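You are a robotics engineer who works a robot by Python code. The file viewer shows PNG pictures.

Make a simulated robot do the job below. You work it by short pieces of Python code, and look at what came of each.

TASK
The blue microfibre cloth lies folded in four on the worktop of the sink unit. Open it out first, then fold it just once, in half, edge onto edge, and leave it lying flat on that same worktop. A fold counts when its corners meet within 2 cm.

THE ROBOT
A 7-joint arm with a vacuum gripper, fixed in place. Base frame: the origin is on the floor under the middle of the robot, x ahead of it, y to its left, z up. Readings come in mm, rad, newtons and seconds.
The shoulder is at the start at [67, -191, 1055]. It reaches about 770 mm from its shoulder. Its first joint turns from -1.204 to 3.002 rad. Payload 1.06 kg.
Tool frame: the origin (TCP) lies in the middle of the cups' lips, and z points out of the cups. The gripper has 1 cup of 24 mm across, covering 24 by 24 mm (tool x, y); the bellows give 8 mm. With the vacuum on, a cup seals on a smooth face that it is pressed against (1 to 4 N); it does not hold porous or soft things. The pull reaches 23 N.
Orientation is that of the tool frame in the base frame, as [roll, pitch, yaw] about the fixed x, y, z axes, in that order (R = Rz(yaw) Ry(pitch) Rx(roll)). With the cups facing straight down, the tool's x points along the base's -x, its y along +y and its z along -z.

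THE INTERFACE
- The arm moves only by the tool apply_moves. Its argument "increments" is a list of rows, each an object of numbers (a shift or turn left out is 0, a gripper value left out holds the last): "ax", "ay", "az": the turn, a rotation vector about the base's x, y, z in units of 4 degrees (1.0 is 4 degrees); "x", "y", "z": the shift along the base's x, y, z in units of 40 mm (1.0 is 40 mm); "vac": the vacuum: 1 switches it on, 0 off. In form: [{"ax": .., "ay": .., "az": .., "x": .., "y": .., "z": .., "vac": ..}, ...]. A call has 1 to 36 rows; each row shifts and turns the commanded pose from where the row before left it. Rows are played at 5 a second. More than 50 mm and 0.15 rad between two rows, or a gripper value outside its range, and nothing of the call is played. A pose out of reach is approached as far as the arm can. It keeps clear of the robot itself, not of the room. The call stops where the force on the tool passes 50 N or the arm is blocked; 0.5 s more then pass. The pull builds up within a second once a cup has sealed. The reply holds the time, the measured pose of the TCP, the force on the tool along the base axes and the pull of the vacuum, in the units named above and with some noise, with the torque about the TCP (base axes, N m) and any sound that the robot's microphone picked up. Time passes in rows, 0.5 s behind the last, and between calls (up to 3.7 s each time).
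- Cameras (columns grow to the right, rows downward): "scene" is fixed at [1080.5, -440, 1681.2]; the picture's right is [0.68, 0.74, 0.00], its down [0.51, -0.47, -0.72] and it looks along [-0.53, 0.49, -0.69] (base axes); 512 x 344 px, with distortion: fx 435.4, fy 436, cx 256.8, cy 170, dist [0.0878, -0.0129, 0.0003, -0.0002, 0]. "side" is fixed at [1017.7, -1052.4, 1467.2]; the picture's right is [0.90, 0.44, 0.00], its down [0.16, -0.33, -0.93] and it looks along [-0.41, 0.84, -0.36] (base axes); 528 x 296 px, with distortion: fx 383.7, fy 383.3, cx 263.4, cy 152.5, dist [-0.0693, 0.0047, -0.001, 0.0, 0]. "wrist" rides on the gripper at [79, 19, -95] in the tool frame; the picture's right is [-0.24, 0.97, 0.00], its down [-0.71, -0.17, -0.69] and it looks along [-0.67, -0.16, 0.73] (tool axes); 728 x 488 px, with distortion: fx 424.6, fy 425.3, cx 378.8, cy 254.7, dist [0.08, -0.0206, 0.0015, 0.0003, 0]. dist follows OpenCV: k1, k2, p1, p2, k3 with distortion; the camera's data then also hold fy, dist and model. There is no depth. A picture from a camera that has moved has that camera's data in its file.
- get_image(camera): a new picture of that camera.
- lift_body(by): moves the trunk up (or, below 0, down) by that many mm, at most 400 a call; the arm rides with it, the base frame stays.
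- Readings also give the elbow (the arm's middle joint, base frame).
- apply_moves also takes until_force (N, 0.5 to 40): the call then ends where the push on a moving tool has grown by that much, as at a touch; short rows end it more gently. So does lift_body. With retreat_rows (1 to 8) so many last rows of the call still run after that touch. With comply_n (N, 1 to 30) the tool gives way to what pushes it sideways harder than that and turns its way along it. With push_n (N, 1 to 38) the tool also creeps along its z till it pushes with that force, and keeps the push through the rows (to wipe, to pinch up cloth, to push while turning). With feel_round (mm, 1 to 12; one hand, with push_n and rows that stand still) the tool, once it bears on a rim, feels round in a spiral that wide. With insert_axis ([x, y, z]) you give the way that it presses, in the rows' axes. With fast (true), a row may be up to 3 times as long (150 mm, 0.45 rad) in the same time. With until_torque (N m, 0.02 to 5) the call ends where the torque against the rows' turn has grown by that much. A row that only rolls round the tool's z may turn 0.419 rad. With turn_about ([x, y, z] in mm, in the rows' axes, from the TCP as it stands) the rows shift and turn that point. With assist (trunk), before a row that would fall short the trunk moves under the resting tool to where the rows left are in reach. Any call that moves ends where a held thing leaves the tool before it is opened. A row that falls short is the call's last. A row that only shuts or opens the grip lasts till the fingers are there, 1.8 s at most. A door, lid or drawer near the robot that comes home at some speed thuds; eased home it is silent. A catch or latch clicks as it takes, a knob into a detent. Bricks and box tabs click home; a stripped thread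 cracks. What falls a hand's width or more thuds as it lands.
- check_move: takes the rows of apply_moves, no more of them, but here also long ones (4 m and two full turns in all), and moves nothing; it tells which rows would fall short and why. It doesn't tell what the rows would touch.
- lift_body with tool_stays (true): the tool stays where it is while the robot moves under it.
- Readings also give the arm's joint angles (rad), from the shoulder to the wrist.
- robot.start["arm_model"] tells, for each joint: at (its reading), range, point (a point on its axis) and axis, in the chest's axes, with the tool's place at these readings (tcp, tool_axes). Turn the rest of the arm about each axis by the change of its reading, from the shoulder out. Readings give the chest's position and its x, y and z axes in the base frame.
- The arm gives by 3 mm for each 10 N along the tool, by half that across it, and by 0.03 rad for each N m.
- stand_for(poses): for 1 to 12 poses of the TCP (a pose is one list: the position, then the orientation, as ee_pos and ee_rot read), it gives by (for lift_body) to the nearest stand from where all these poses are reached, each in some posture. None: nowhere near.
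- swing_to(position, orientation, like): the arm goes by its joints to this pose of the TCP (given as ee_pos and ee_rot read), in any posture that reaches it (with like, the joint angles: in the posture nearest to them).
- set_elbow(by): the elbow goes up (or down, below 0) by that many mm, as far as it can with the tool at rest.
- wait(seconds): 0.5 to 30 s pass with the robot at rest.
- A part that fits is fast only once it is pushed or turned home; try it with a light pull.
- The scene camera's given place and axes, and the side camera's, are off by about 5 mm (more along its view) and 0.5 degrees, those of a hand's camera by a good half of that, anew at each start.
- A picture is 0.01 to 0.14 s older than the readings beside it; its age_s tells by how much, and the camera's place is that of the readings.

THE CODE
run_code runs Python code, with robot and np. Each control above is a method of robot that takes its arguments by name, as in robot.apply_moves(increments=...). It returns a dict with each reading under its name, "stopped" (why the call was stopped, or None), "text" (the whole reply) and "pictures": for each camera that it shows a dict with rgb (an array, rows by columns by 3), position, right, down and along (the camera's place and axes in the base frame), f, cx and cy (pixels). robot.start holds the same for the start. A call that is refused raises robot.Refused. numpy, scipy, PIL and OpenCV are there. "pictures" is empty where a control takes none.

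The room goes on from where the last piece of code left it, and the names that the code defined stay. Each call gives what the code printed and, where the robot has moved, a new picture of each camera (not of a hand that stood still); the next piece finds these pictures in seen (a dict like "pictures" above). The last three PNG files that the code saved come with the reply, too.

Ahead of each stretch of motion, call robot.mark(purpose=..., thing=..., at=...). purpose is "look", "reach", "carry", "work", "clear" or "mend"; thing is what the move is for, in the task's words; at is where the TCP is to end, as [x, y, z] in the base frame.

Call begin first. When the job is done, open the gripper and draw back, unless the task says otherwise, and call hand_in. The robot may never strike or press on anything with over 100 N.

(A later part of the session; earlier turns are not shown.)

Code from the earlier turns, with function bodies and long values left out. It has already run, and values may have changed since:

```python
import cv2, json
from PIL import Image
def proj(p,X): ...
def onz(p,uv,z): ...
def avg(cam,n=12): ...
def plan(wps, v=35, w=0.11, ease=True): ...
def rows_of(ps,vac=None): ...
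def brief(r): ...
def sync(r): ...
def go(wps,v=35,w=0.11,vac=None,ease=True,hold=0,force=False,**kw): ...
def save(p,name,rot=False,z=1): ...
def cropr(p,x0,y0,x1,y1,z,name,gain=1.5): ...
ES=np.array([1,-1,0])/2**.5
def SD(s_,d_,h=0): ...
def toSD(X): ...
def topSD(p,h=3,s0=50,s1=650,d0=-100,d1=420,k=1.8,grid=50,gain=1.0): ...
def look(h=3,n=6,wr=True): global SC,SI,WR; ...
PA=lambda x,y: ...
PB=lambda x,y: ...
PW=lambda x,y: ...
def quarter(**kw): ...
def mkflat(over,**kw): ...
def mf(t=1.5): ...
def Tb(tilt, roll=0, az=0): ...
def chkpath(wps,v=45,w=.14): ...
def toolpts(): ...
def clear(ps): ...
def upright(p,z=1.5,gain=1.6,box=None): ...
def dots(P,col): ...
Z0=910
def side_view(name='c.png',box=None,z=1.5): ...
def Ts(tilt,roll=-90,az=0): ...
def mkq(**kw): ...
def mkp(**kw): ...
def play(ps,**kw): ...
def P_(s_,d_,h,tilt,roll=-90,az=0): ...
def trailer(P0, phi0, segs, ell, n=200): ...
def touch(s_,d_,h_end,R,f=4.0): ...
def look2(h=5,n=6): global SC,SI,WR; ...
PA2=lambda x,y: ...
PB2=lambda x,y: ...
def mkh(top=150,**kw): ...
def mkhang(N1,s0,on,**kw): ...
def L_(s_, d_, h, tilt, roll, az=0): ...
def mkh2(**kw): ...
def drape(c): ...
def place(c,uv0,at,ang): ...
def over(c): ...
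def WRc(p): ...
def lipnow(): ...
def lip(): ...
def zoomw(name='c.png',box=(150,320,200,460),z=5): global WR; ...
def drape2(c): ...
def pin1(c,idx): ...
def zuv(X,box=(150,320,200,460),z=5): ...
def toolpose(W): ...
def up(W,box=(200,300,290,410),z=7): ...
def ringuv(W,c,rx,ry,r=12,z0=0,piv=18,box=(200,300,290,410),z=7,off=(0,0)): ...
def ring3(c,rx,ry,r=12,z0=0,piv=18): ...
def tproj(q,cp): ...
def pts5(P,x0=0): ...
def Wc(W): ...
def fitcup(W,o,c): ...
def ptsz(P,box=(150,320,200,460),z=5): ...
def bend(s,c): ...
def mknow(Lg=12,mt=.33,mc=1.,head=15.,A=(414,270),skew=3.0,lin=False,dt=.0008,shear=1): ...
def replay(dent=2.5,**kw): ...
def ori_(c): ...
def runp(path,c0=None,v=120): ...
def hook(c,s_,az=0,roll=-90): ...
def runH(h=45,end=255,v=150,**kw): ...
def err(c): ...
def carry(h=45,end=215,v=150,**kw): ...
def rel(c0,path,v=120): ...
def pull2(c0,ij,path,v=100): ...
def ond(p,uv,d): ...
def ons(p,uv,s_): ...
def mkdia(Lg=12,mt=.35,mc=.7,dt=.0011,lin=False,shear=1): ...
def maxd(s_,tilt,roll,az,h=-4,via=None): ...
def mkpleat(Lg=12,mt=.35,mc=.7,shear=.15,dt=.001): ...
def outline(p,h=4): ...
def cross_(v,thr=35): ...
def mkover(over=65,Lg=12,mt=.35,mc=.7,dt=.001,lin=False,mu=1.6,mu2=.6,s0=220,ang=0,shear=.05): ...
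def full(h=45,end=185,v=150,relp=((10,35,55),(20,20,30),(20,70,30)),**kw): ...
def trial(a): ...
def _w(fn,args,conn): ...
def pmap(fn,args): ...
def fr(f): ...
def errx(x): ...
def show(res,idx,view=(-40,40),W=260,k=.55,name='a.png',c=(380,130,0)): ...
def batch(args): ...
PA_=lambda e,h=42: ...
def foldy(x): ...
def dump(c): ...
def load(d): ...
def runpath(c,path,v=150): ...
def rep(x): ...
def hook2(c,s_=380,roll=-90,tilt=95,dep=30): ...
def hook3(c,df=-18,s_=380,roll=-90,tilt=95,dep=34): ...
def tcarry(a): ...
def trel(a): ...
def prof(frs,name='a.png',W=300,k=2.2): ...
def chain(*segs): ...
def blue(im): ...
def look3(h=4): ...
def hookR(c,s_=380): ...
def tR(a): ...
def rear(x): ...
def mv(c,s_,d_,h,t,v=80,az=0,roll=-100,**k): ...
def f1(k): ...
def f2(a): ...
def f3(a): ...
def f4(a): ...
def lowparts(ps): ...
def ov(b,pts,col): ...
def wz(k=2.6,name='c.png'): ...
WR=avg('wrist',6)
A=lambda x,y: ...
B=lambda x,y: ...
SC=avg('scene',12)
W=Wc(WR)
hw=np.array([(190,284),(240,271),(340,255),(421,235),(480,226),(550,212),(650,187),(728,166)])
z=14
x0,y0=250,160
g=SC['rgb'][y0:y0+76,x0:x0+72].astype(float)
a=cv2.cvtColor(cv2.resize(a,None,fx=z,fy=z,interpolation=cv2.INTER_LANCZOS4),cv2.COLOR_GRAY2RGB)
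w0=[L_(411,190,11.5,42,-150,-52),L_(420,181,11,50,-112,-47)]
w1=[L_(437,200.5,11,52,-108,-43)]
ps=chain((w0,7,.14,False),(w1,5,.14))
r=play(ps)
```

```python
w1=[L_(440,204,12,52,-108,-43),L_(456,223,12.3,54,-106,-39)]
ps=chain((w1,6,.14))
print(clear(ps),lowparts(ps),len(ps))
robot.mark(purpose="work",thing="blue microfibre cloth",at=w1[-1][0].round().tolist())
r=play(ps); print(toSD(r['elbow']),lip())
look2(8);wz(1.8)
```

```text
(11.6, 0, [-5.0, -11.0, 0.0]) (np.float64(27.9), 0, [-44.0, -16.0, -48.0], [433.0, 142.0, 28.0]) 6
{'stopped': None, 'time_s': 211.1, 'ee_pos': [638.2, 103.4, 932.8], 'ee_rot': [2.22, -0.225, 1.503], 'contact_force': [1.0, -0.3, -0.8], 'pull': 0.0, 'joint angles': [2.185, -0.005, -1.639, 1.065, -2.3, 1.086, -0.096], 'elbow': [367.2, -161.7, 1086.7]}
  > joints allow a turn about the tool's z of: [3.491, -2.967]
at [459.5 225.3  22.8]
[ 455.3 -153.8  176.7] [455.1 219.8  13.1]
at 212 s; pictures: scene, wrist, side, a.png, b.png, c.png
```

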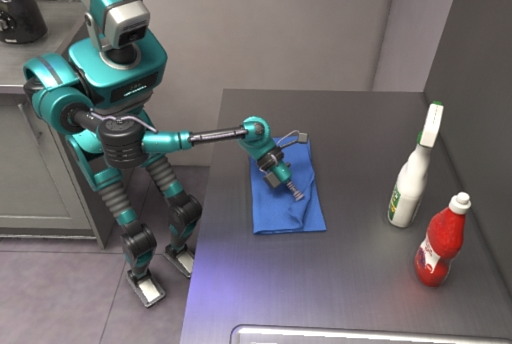

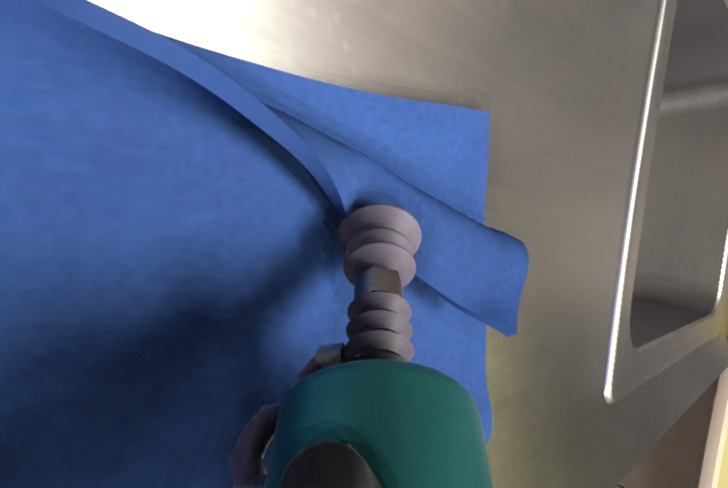

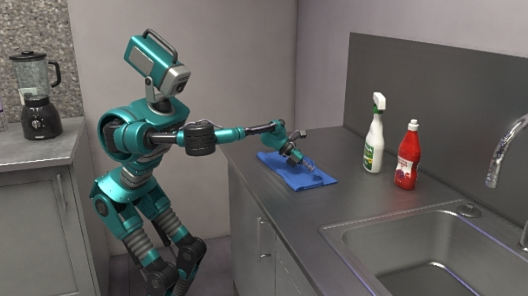

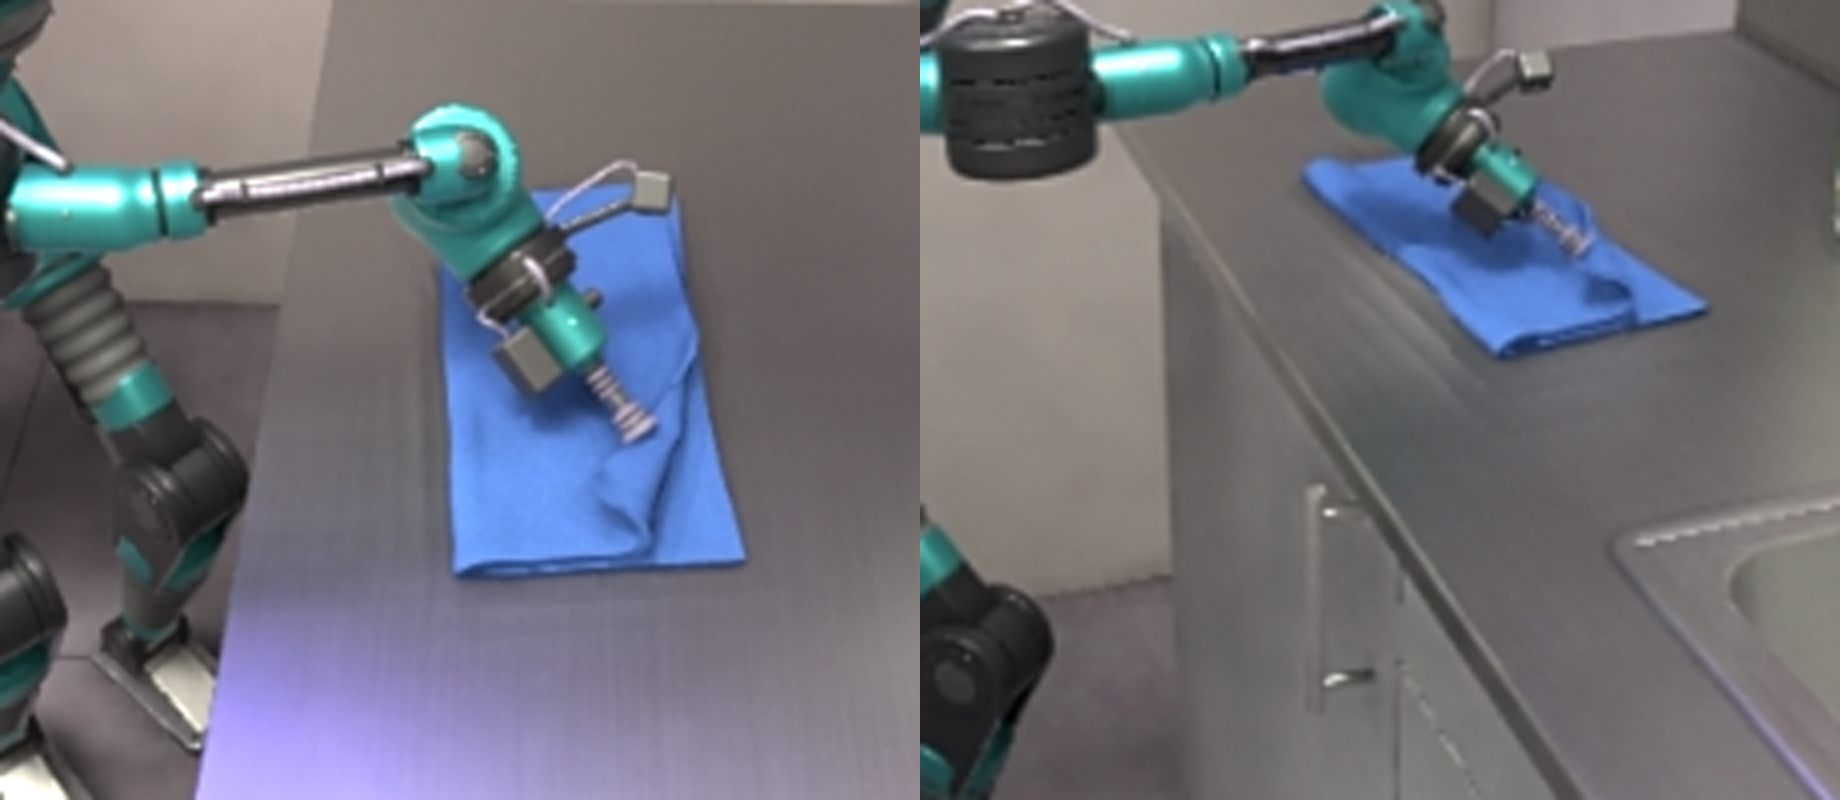

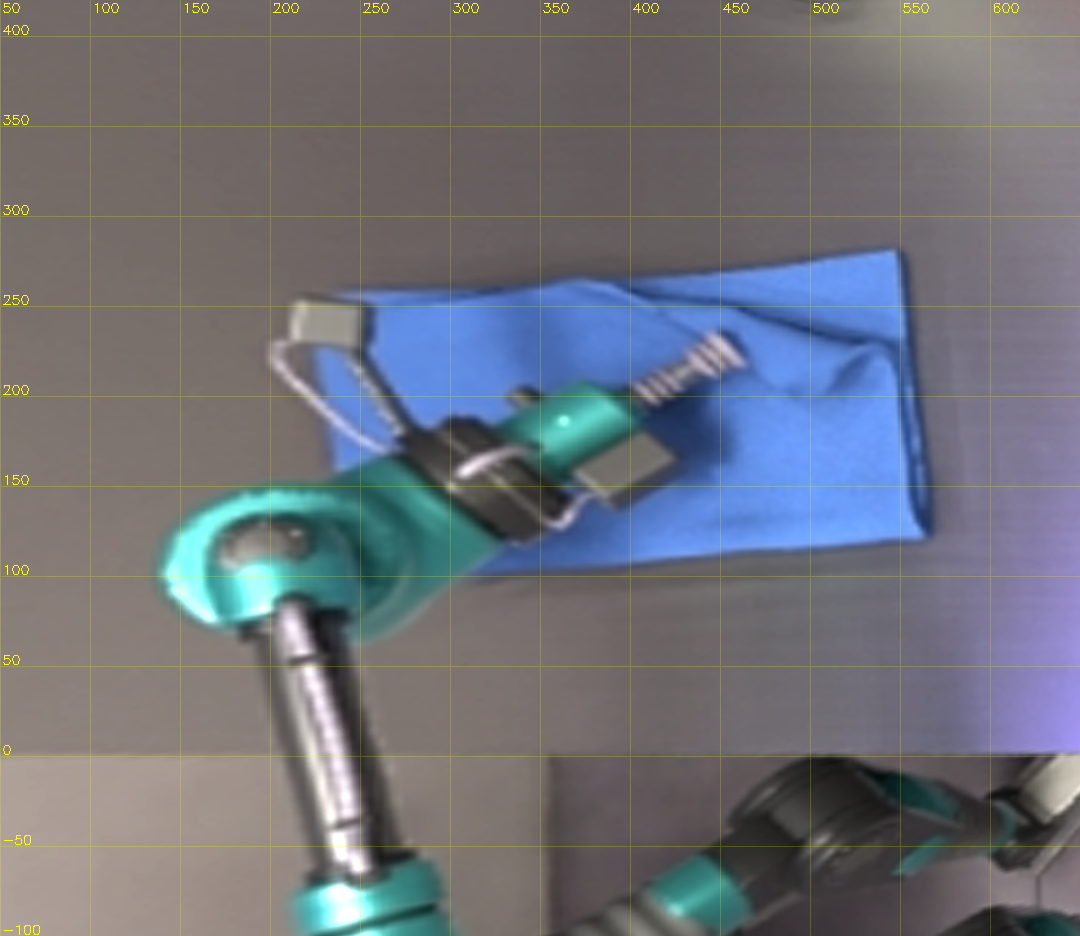

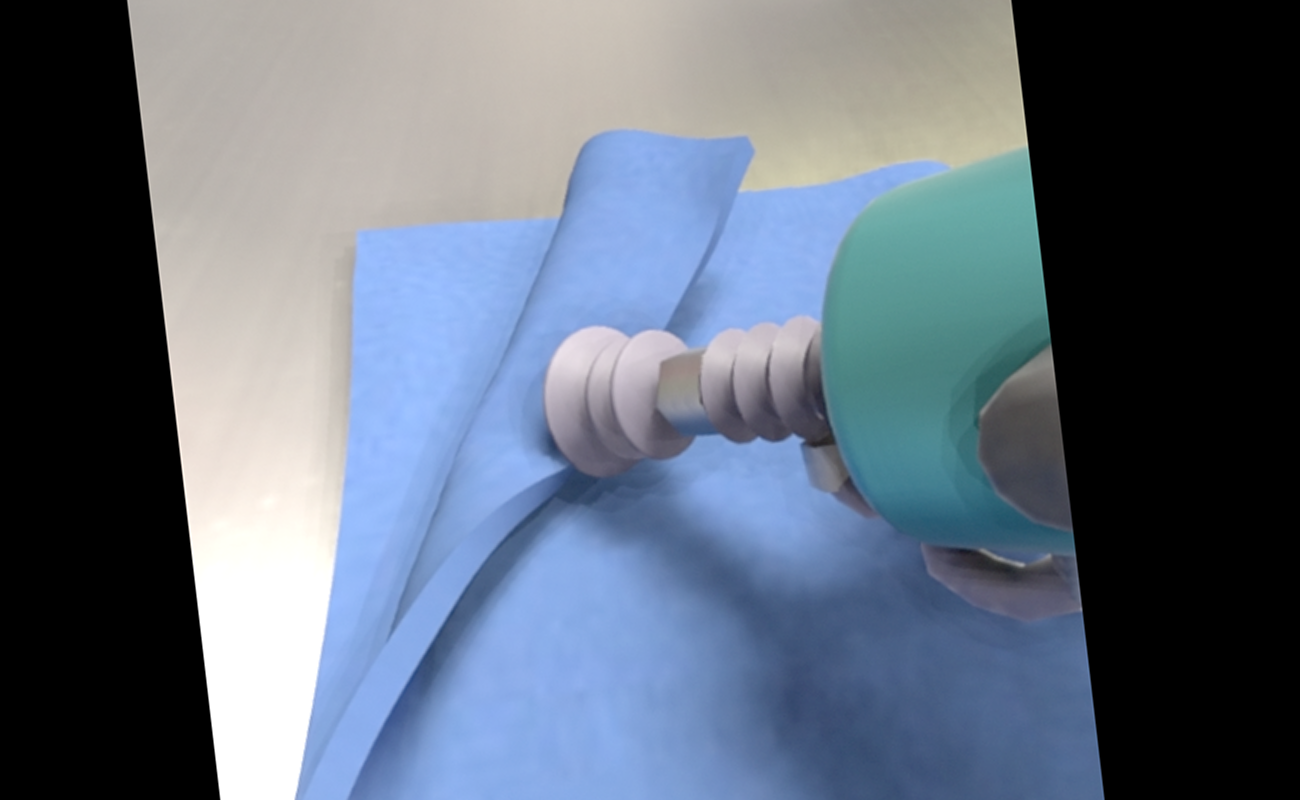

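```python
w1=[L_(462,234,14.5,55,-105,-36),L_(467,245,27,56,-105,-33),L_(469,251,52,56,-105,-32)]
ps=chain((w1,6,.14))
print(clear(ps),lowparts(ps),len(ps))
robot.mark(purpose="work",thing="blue microfibre cloth",at=w1[-1][0].round().tolist())
r=play(ps); print(toSD(r['elbow']),lip())
look2(8);wz(1.3)
```

```text
(12.9, 0, [-5.0, -11.0, 0.0]) (np.float64(28.4), 0, [-44.0, -16.0, -48.0], [457.0, 164.0, 28.0]) 11
{'stopped': None, 'time_s': 214.3, 'ee_pos': [667.5, 113.9, 970.8], 'ee_rot': [2.183, -0.221, 1.646], 'contact_force': [0.0, 0.1, 0.3], 'pull': 0.0, 'joint angles': [2.203, -0.028, -1.571, 0.899, -2.203, 0.939, -0.375], 'elbow': [366.5, -154.5, 1089.5]}
  > joints allow a turn about the tool's z of: [3.665, -2.618]
at [472.8 253.4  60.8]
[ 449.7 -149.2  179.5] [469.4 247.6  50.9]
at 214 s; pictures: scene, wrist, side, a.png, b.png, c.png
```

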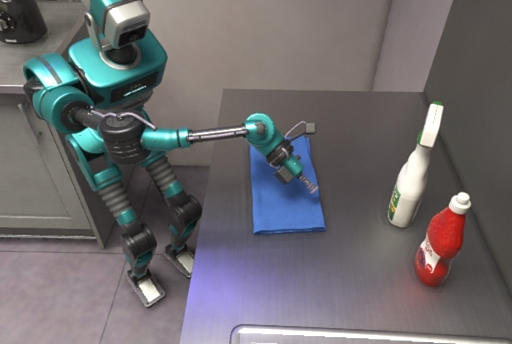

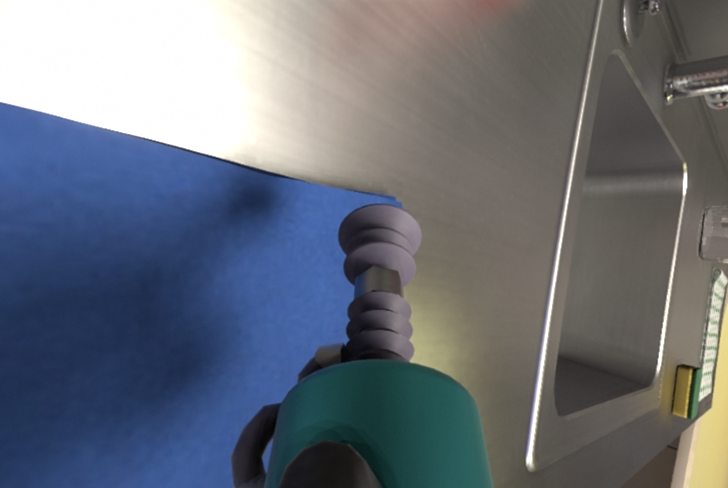

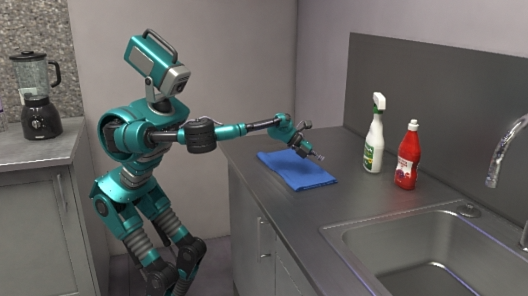

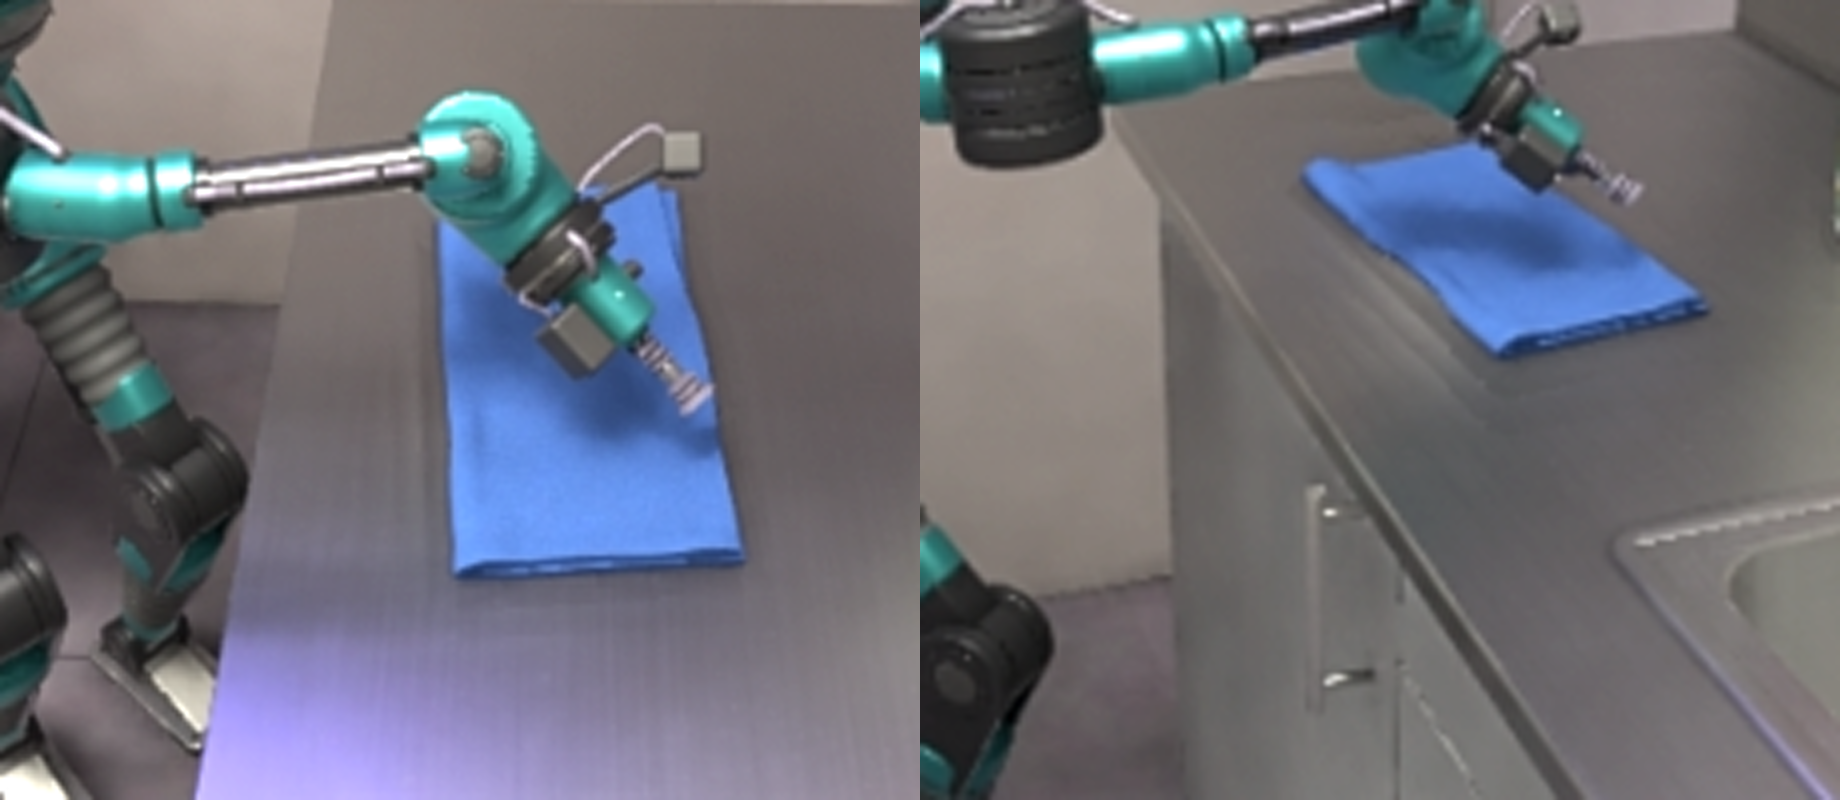

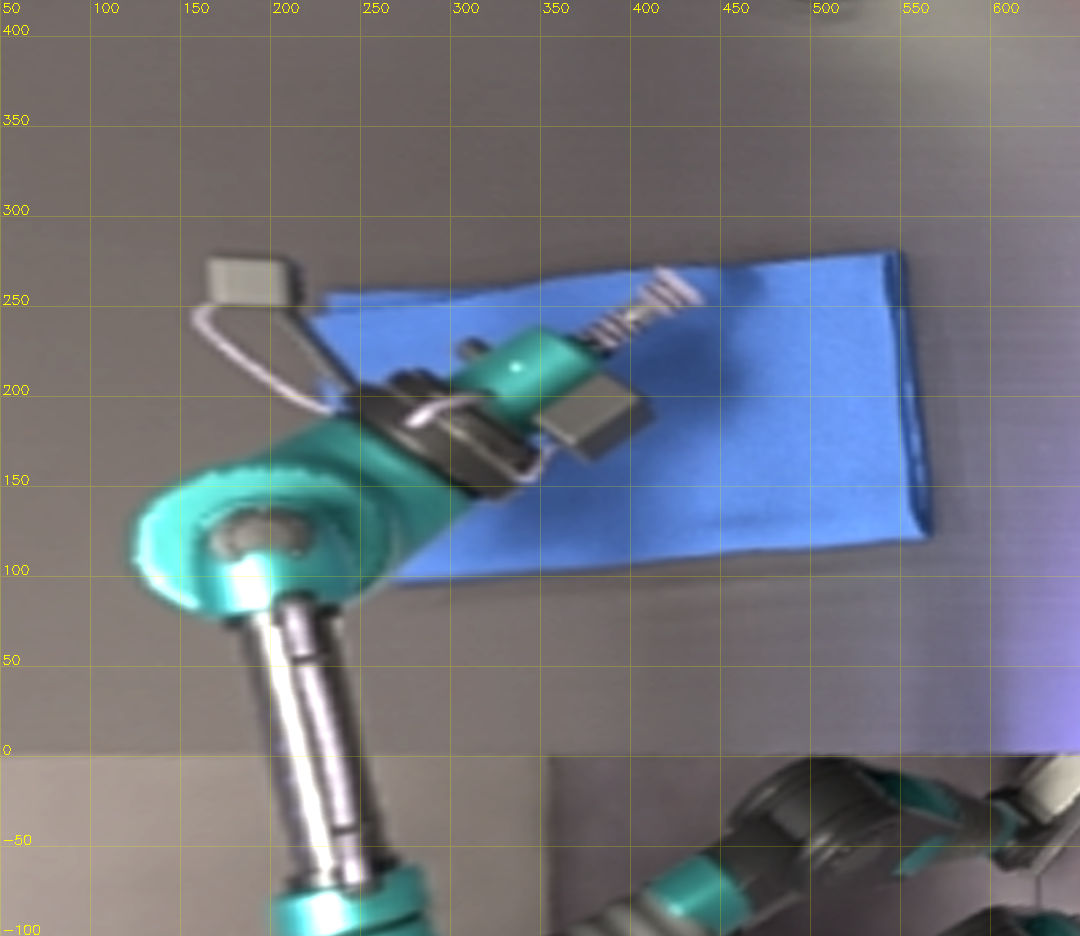

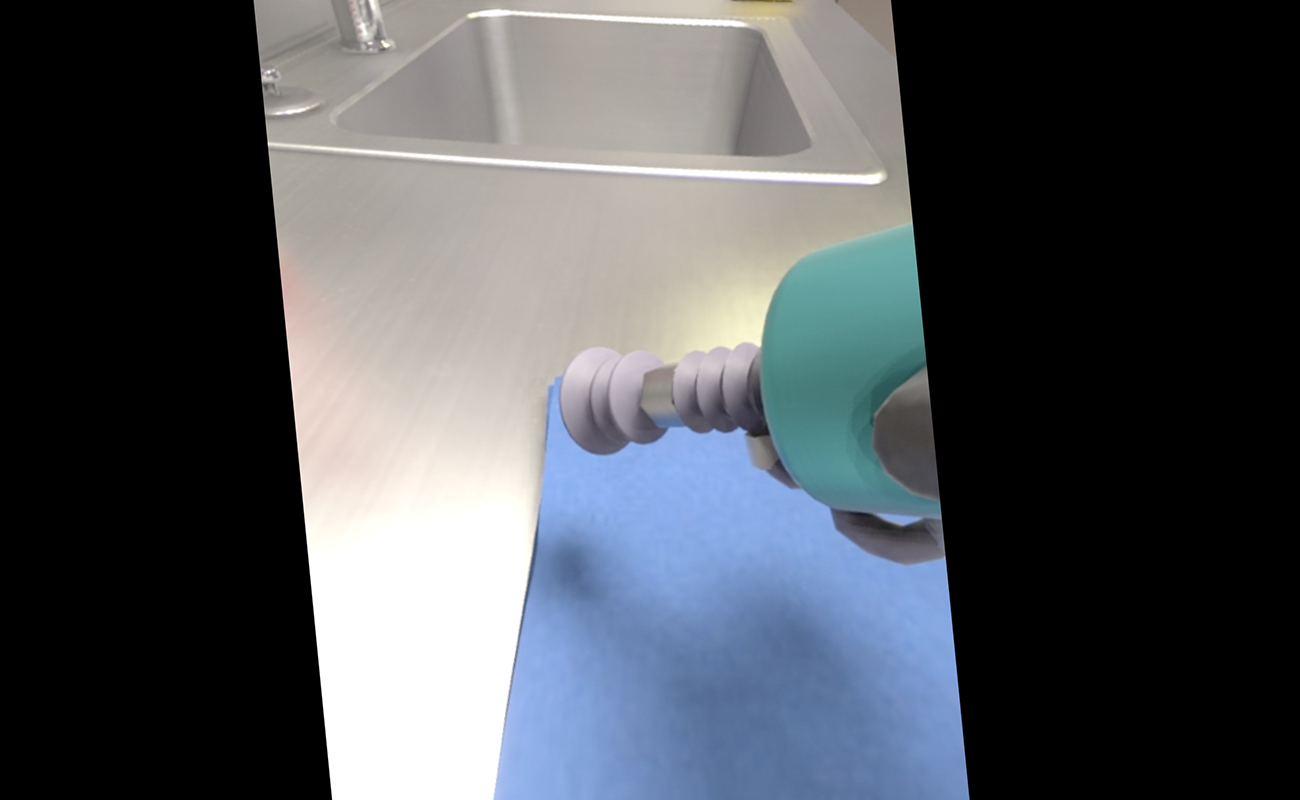

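```python
wps=[P_(400,195,85,38,-102,-18),P_(290,125,75,12,-100,-5),P_(252,110,45,3,-100,0)]
ps=plan(wps,v=26,w=.1)
print(clear(ps),lowparts(ps),len(ps),chkpath(wps+[P_(252,114,2,3,-100,0)]))
robot.mark(purpose="reach",thing="blue microfibre cloth",at=wps[-1][0].round().tolist())
r=play(ps); print(toSD(r['elbow']),lip())
look2(8);wz(1.6)
```

```text
(44.4, 12, [-0.0, -12.0, 0.0]) (np.float64(71.2), 0, [0.0, -29.0, -50.0], [429.0, 204.0, 71.0]) 13 every row is in reach
{'stopped': None, 'time_s': 217.4, 'ee_pos': [408.9, 166.7, 954.0], 'ee_rot': [3.092, -0.003, 2.182], 'contact_force': [-1.2, -0.2, -0.8], 'pull': 0.0, 'joint angles': [2.236, -0.168, -1.484, 1.117, -1.496, 1.653, -0.888], 'elbow': [355.4, -111.0, 1103.5]}
  > joints allow a turn about the tool's z of: [3.84, -2.094]
at [252.6 107.9  44. ]
[ 411.1 -126.3  193.5] [250.8  96.1  43.4]
at 217 s; pictures: scene, wrist, side, a.png, b.png, c.png
```

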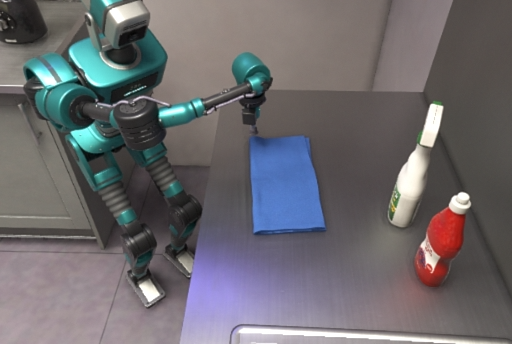

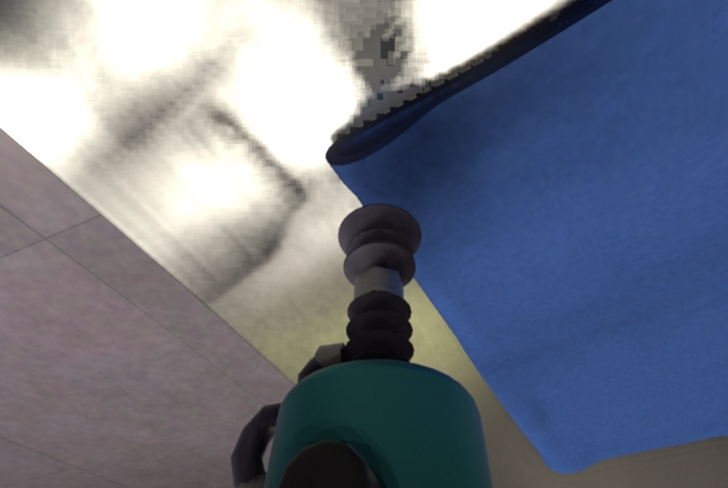

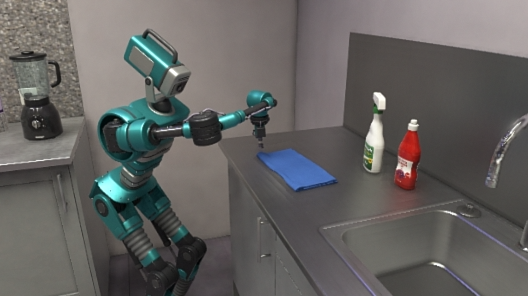

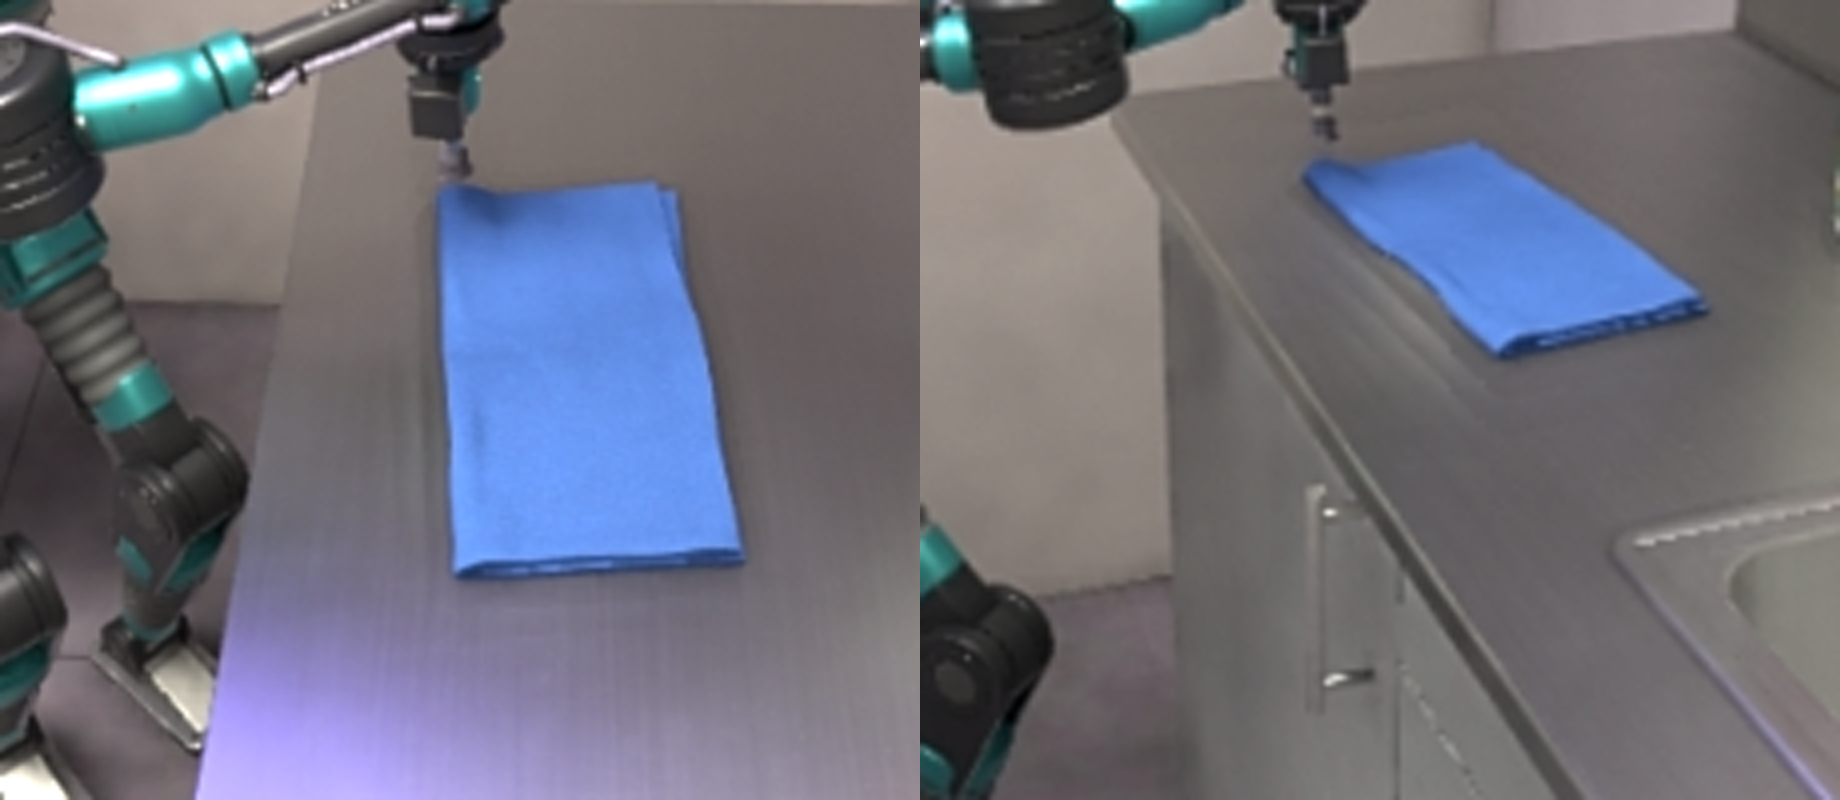

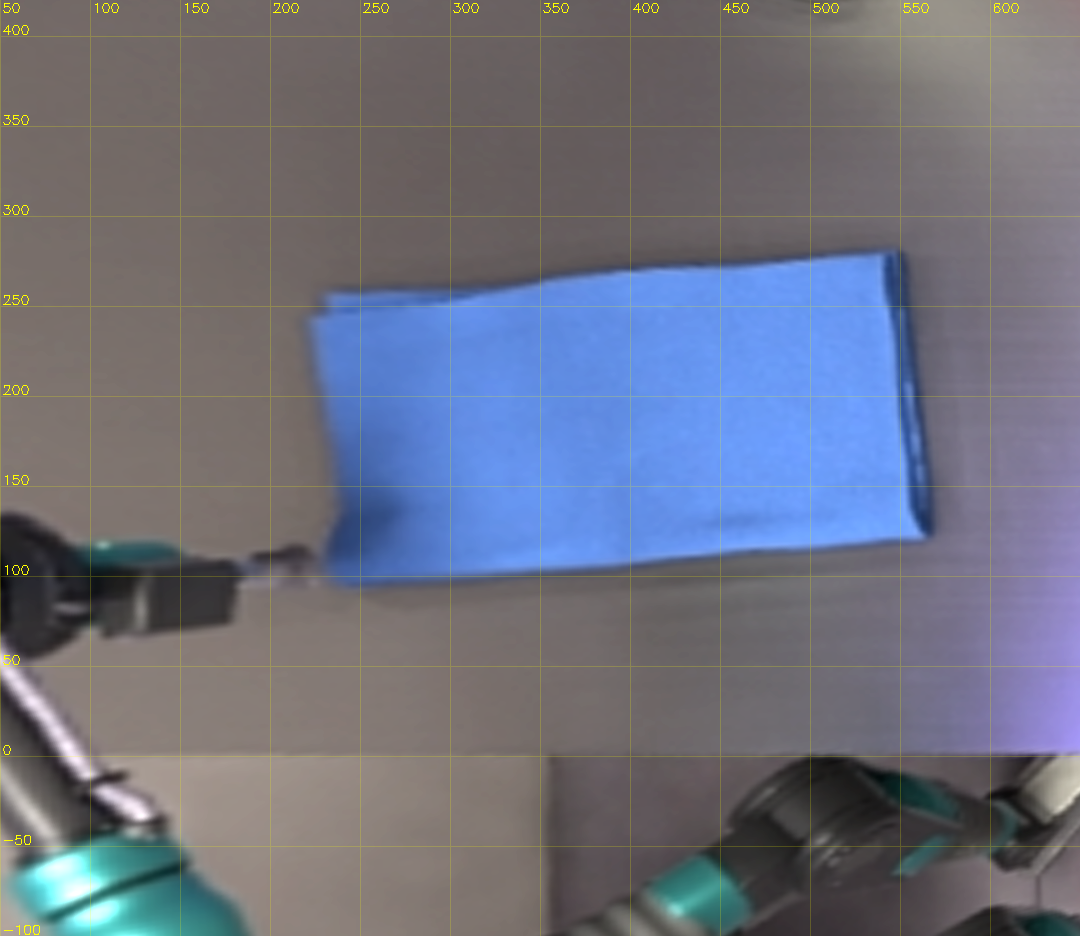

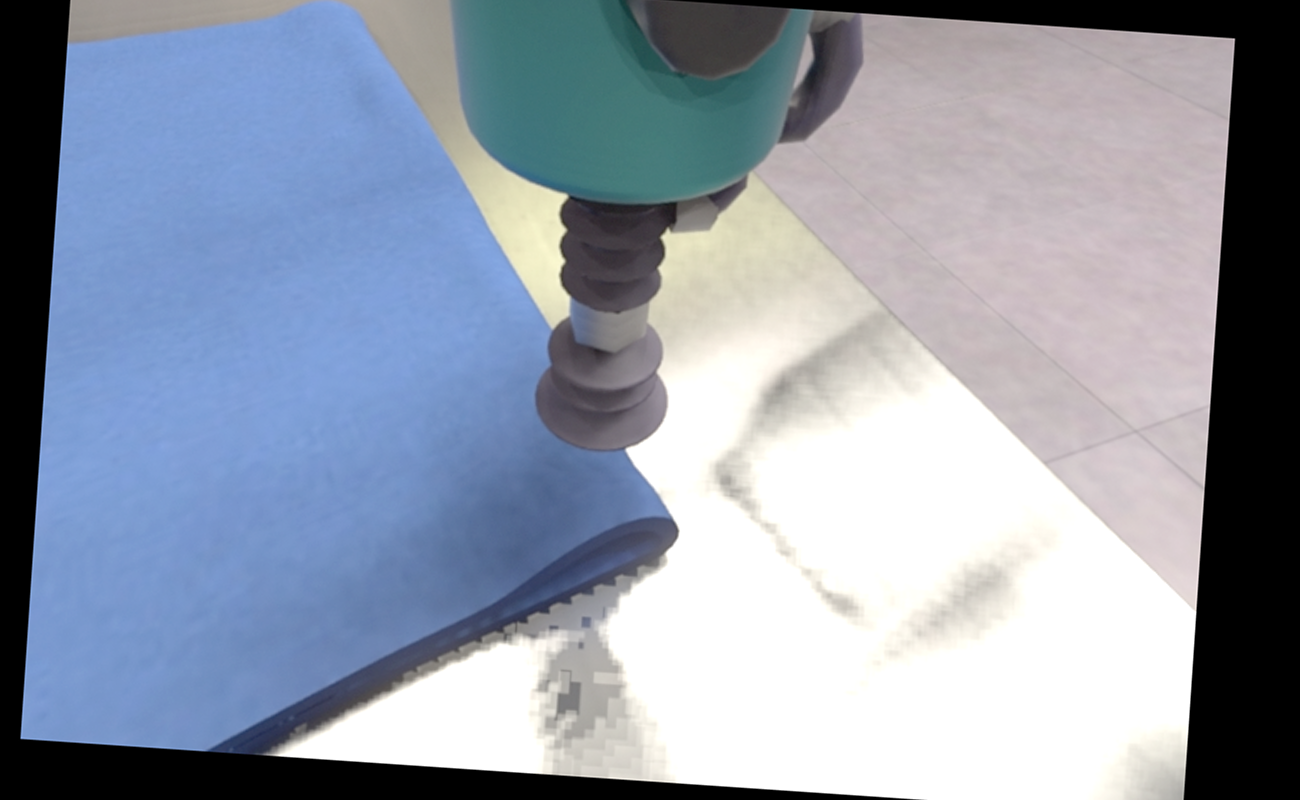

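```python
robot.mark(purpose="work",thing="blue microfibre cloth",at=SD(251,113,3).round().tolist())
ps=chain(([P_(251,108.5,22,2,-100,0)],9,.1,False),([P_(251.5,113,12,1,-100,0),P_(251.5,113,3,1,-100,0)],3.5,.1,False));ps+=[ps[-1]]*2
r=play(ps); print(lip())
look2(8);wz(1.6)
```

```text
{'stopped': None, 'time_s': 219.6, 'ee_pos': [409.6, 169.2, 914.3], 'ee_rot': [3.124, 0.004, 2.181], 'contact_force': [0.4, 0.5, 2.4], 'pull': 0.0, 'joint angles': [2.166, -0.188, -1.534, 1.087, -1.525, 1.616, -0.904], 'elbow': [356.7, -106.2, 1080.9]}
  > mean force: [0.09, 0.29, 2.17]
  > joints allow a turn about the tool's z of: [3.84, -2.094]
at [251.3 110.2   4.3]
[246.4  99.2   4.1]
at 220 s; pictures: scene, wrist, side, a.png, b.png, c.png
```

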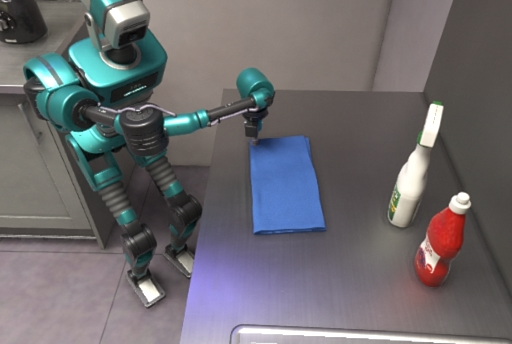

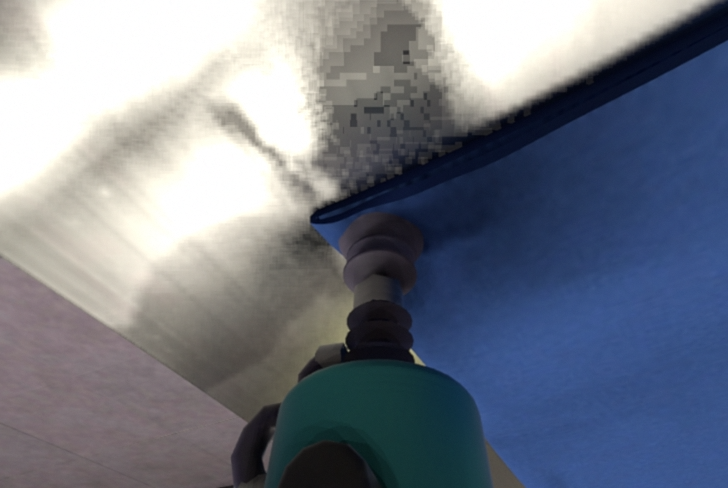

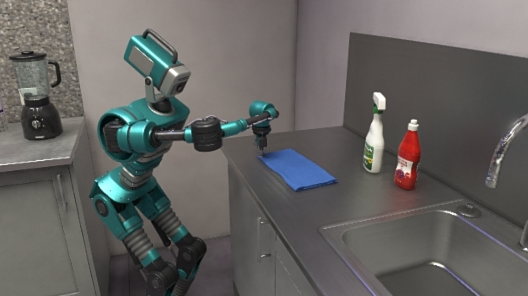

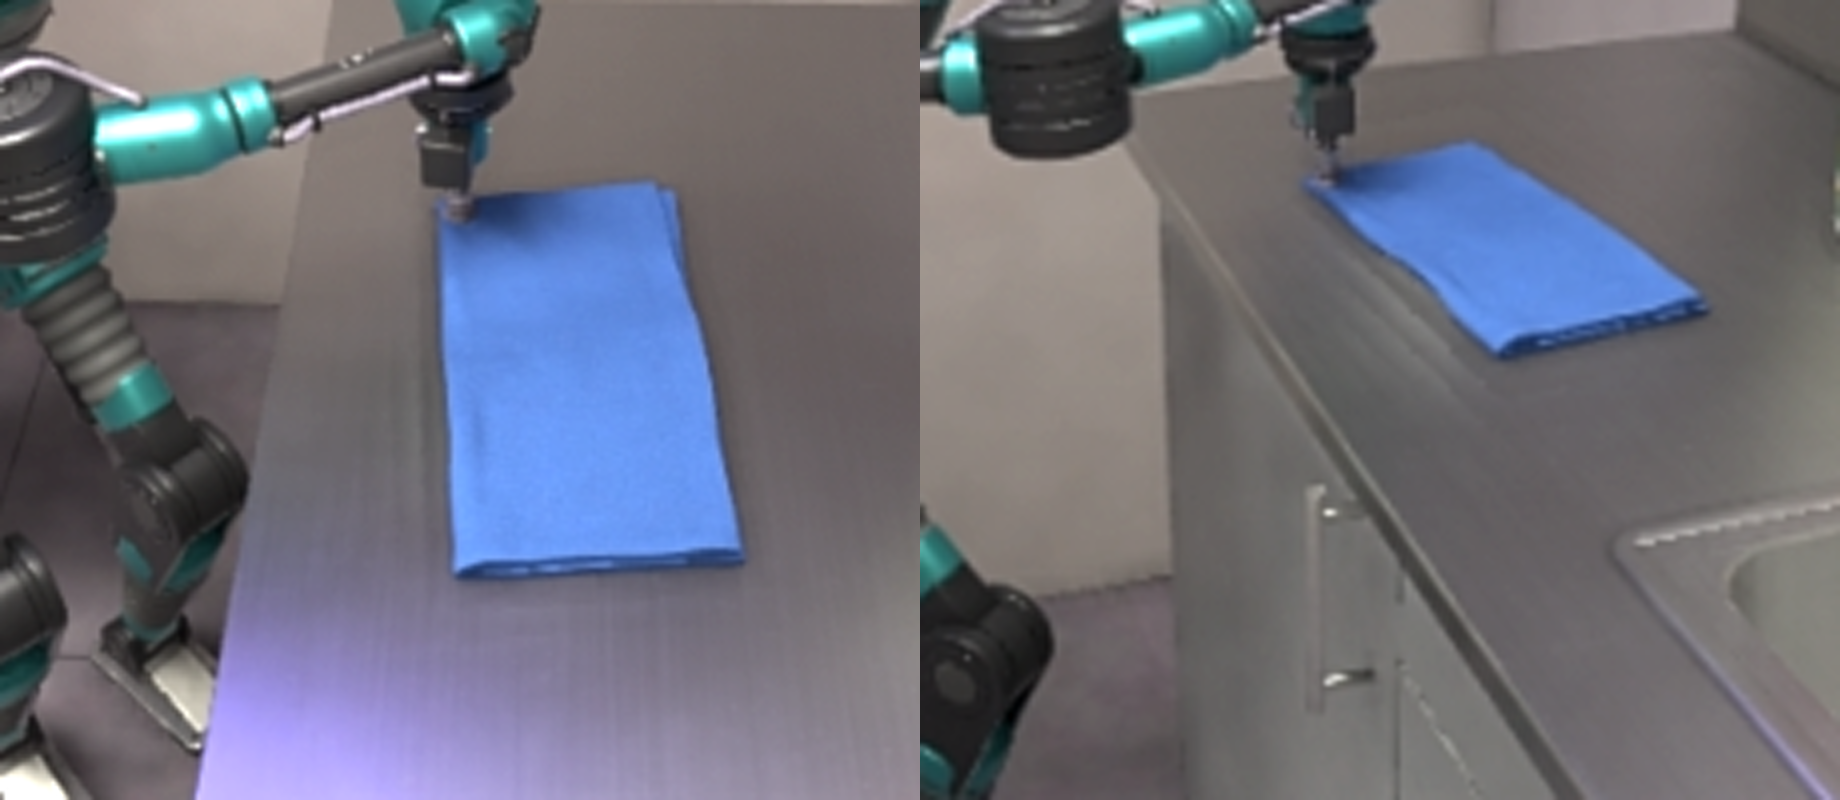

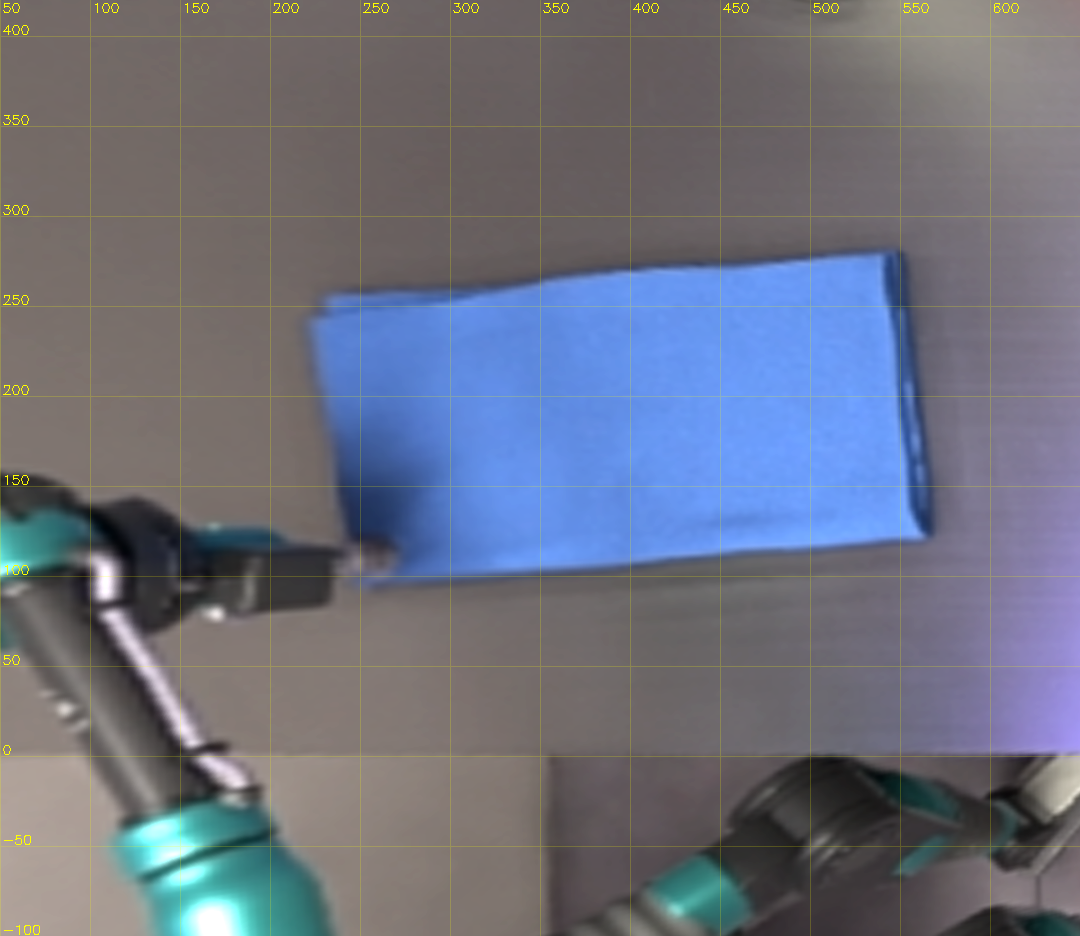

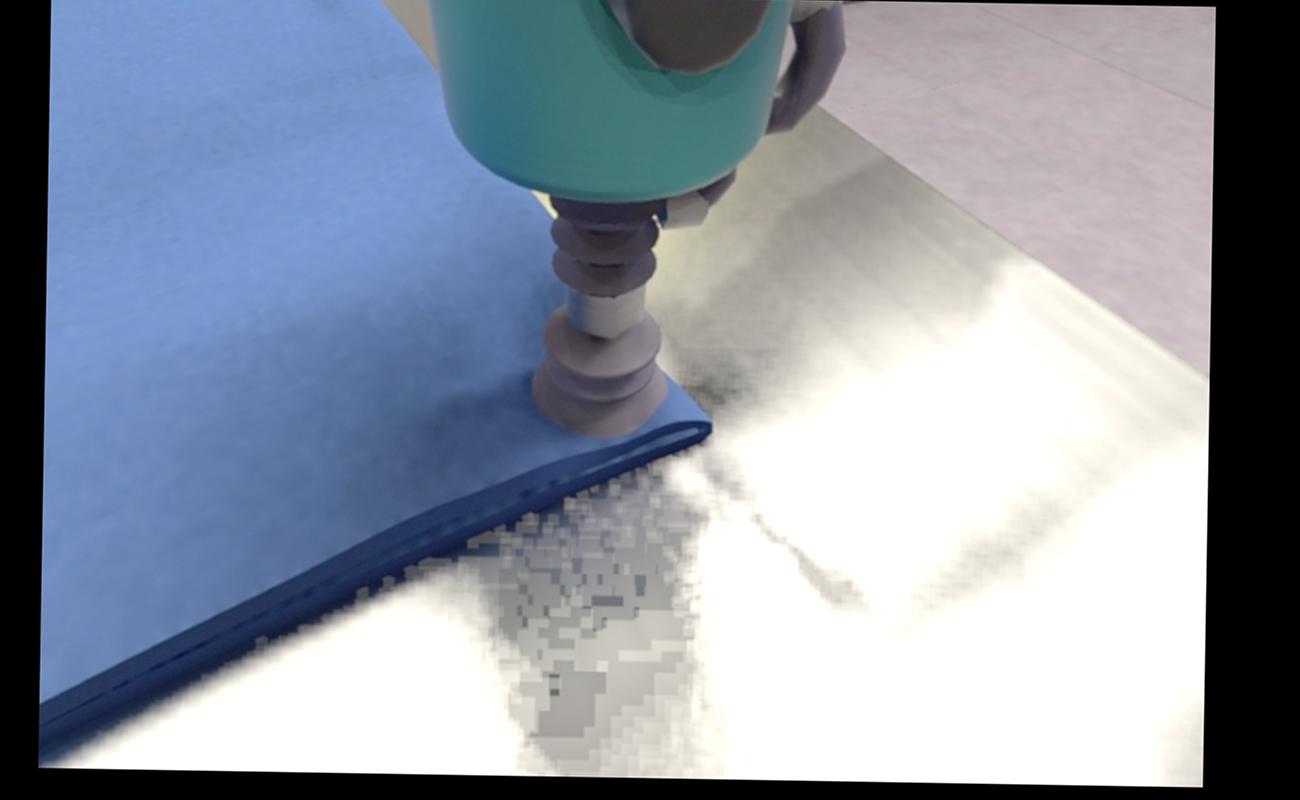

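```python
SC=avg('scene',16);SI=avg('side',16)
def blue(p): 
    g=p['rgb'].astype(float);return g[...,2]-g[...,0]
# lower outline of the fold in the side picture -> height of its underside along the fold line
Bm=blue(SI);out=[]
for s_ in range(250,560,20):
    d_=95+(s_-245)*(121-95)/(560-245);hs=np.arange(-15,30,.5)
    uv=np.array([np.ravel(proj(SI,SD(s_,d_,h))) for h in hs]).astype('f4');v=cv2.remap(Bm.astype('f4'),uv[:,:1],uv[:,1:],cv2.INTER_LINEAR).ravel()
    out.append((s_,float(hs[np.argmax(v>70)])))
print(out)
z=24
def crop(p,x0,y0,w,h): return cv2.resize(np.clip(p['rgb'][y0:y0+h,x0:x0+w]*1.35,0,255).astype('u1'),None,fx=z,fy=z,interpolation=cv2.INTER_LANCZOS4)
Image.fromarray(np.hstack([crop(SC,292,126,28,26),crop(SC,308,214,28,26)])).save('a.png')
```

```text
[(250, -15.0), (270, -15.0), (290, -15.0), (310, 13.0), (330, 10.5), (350, 9.5), (370, 10.0), (390, 12.0), (410, 14.5), (430, 16.0), (450, 16.0), (470, 15.0), (490, 10.5), (510, 8.5), (530, 8.5), (550, 9.0)]
at 220 s; pictures: a.png
```

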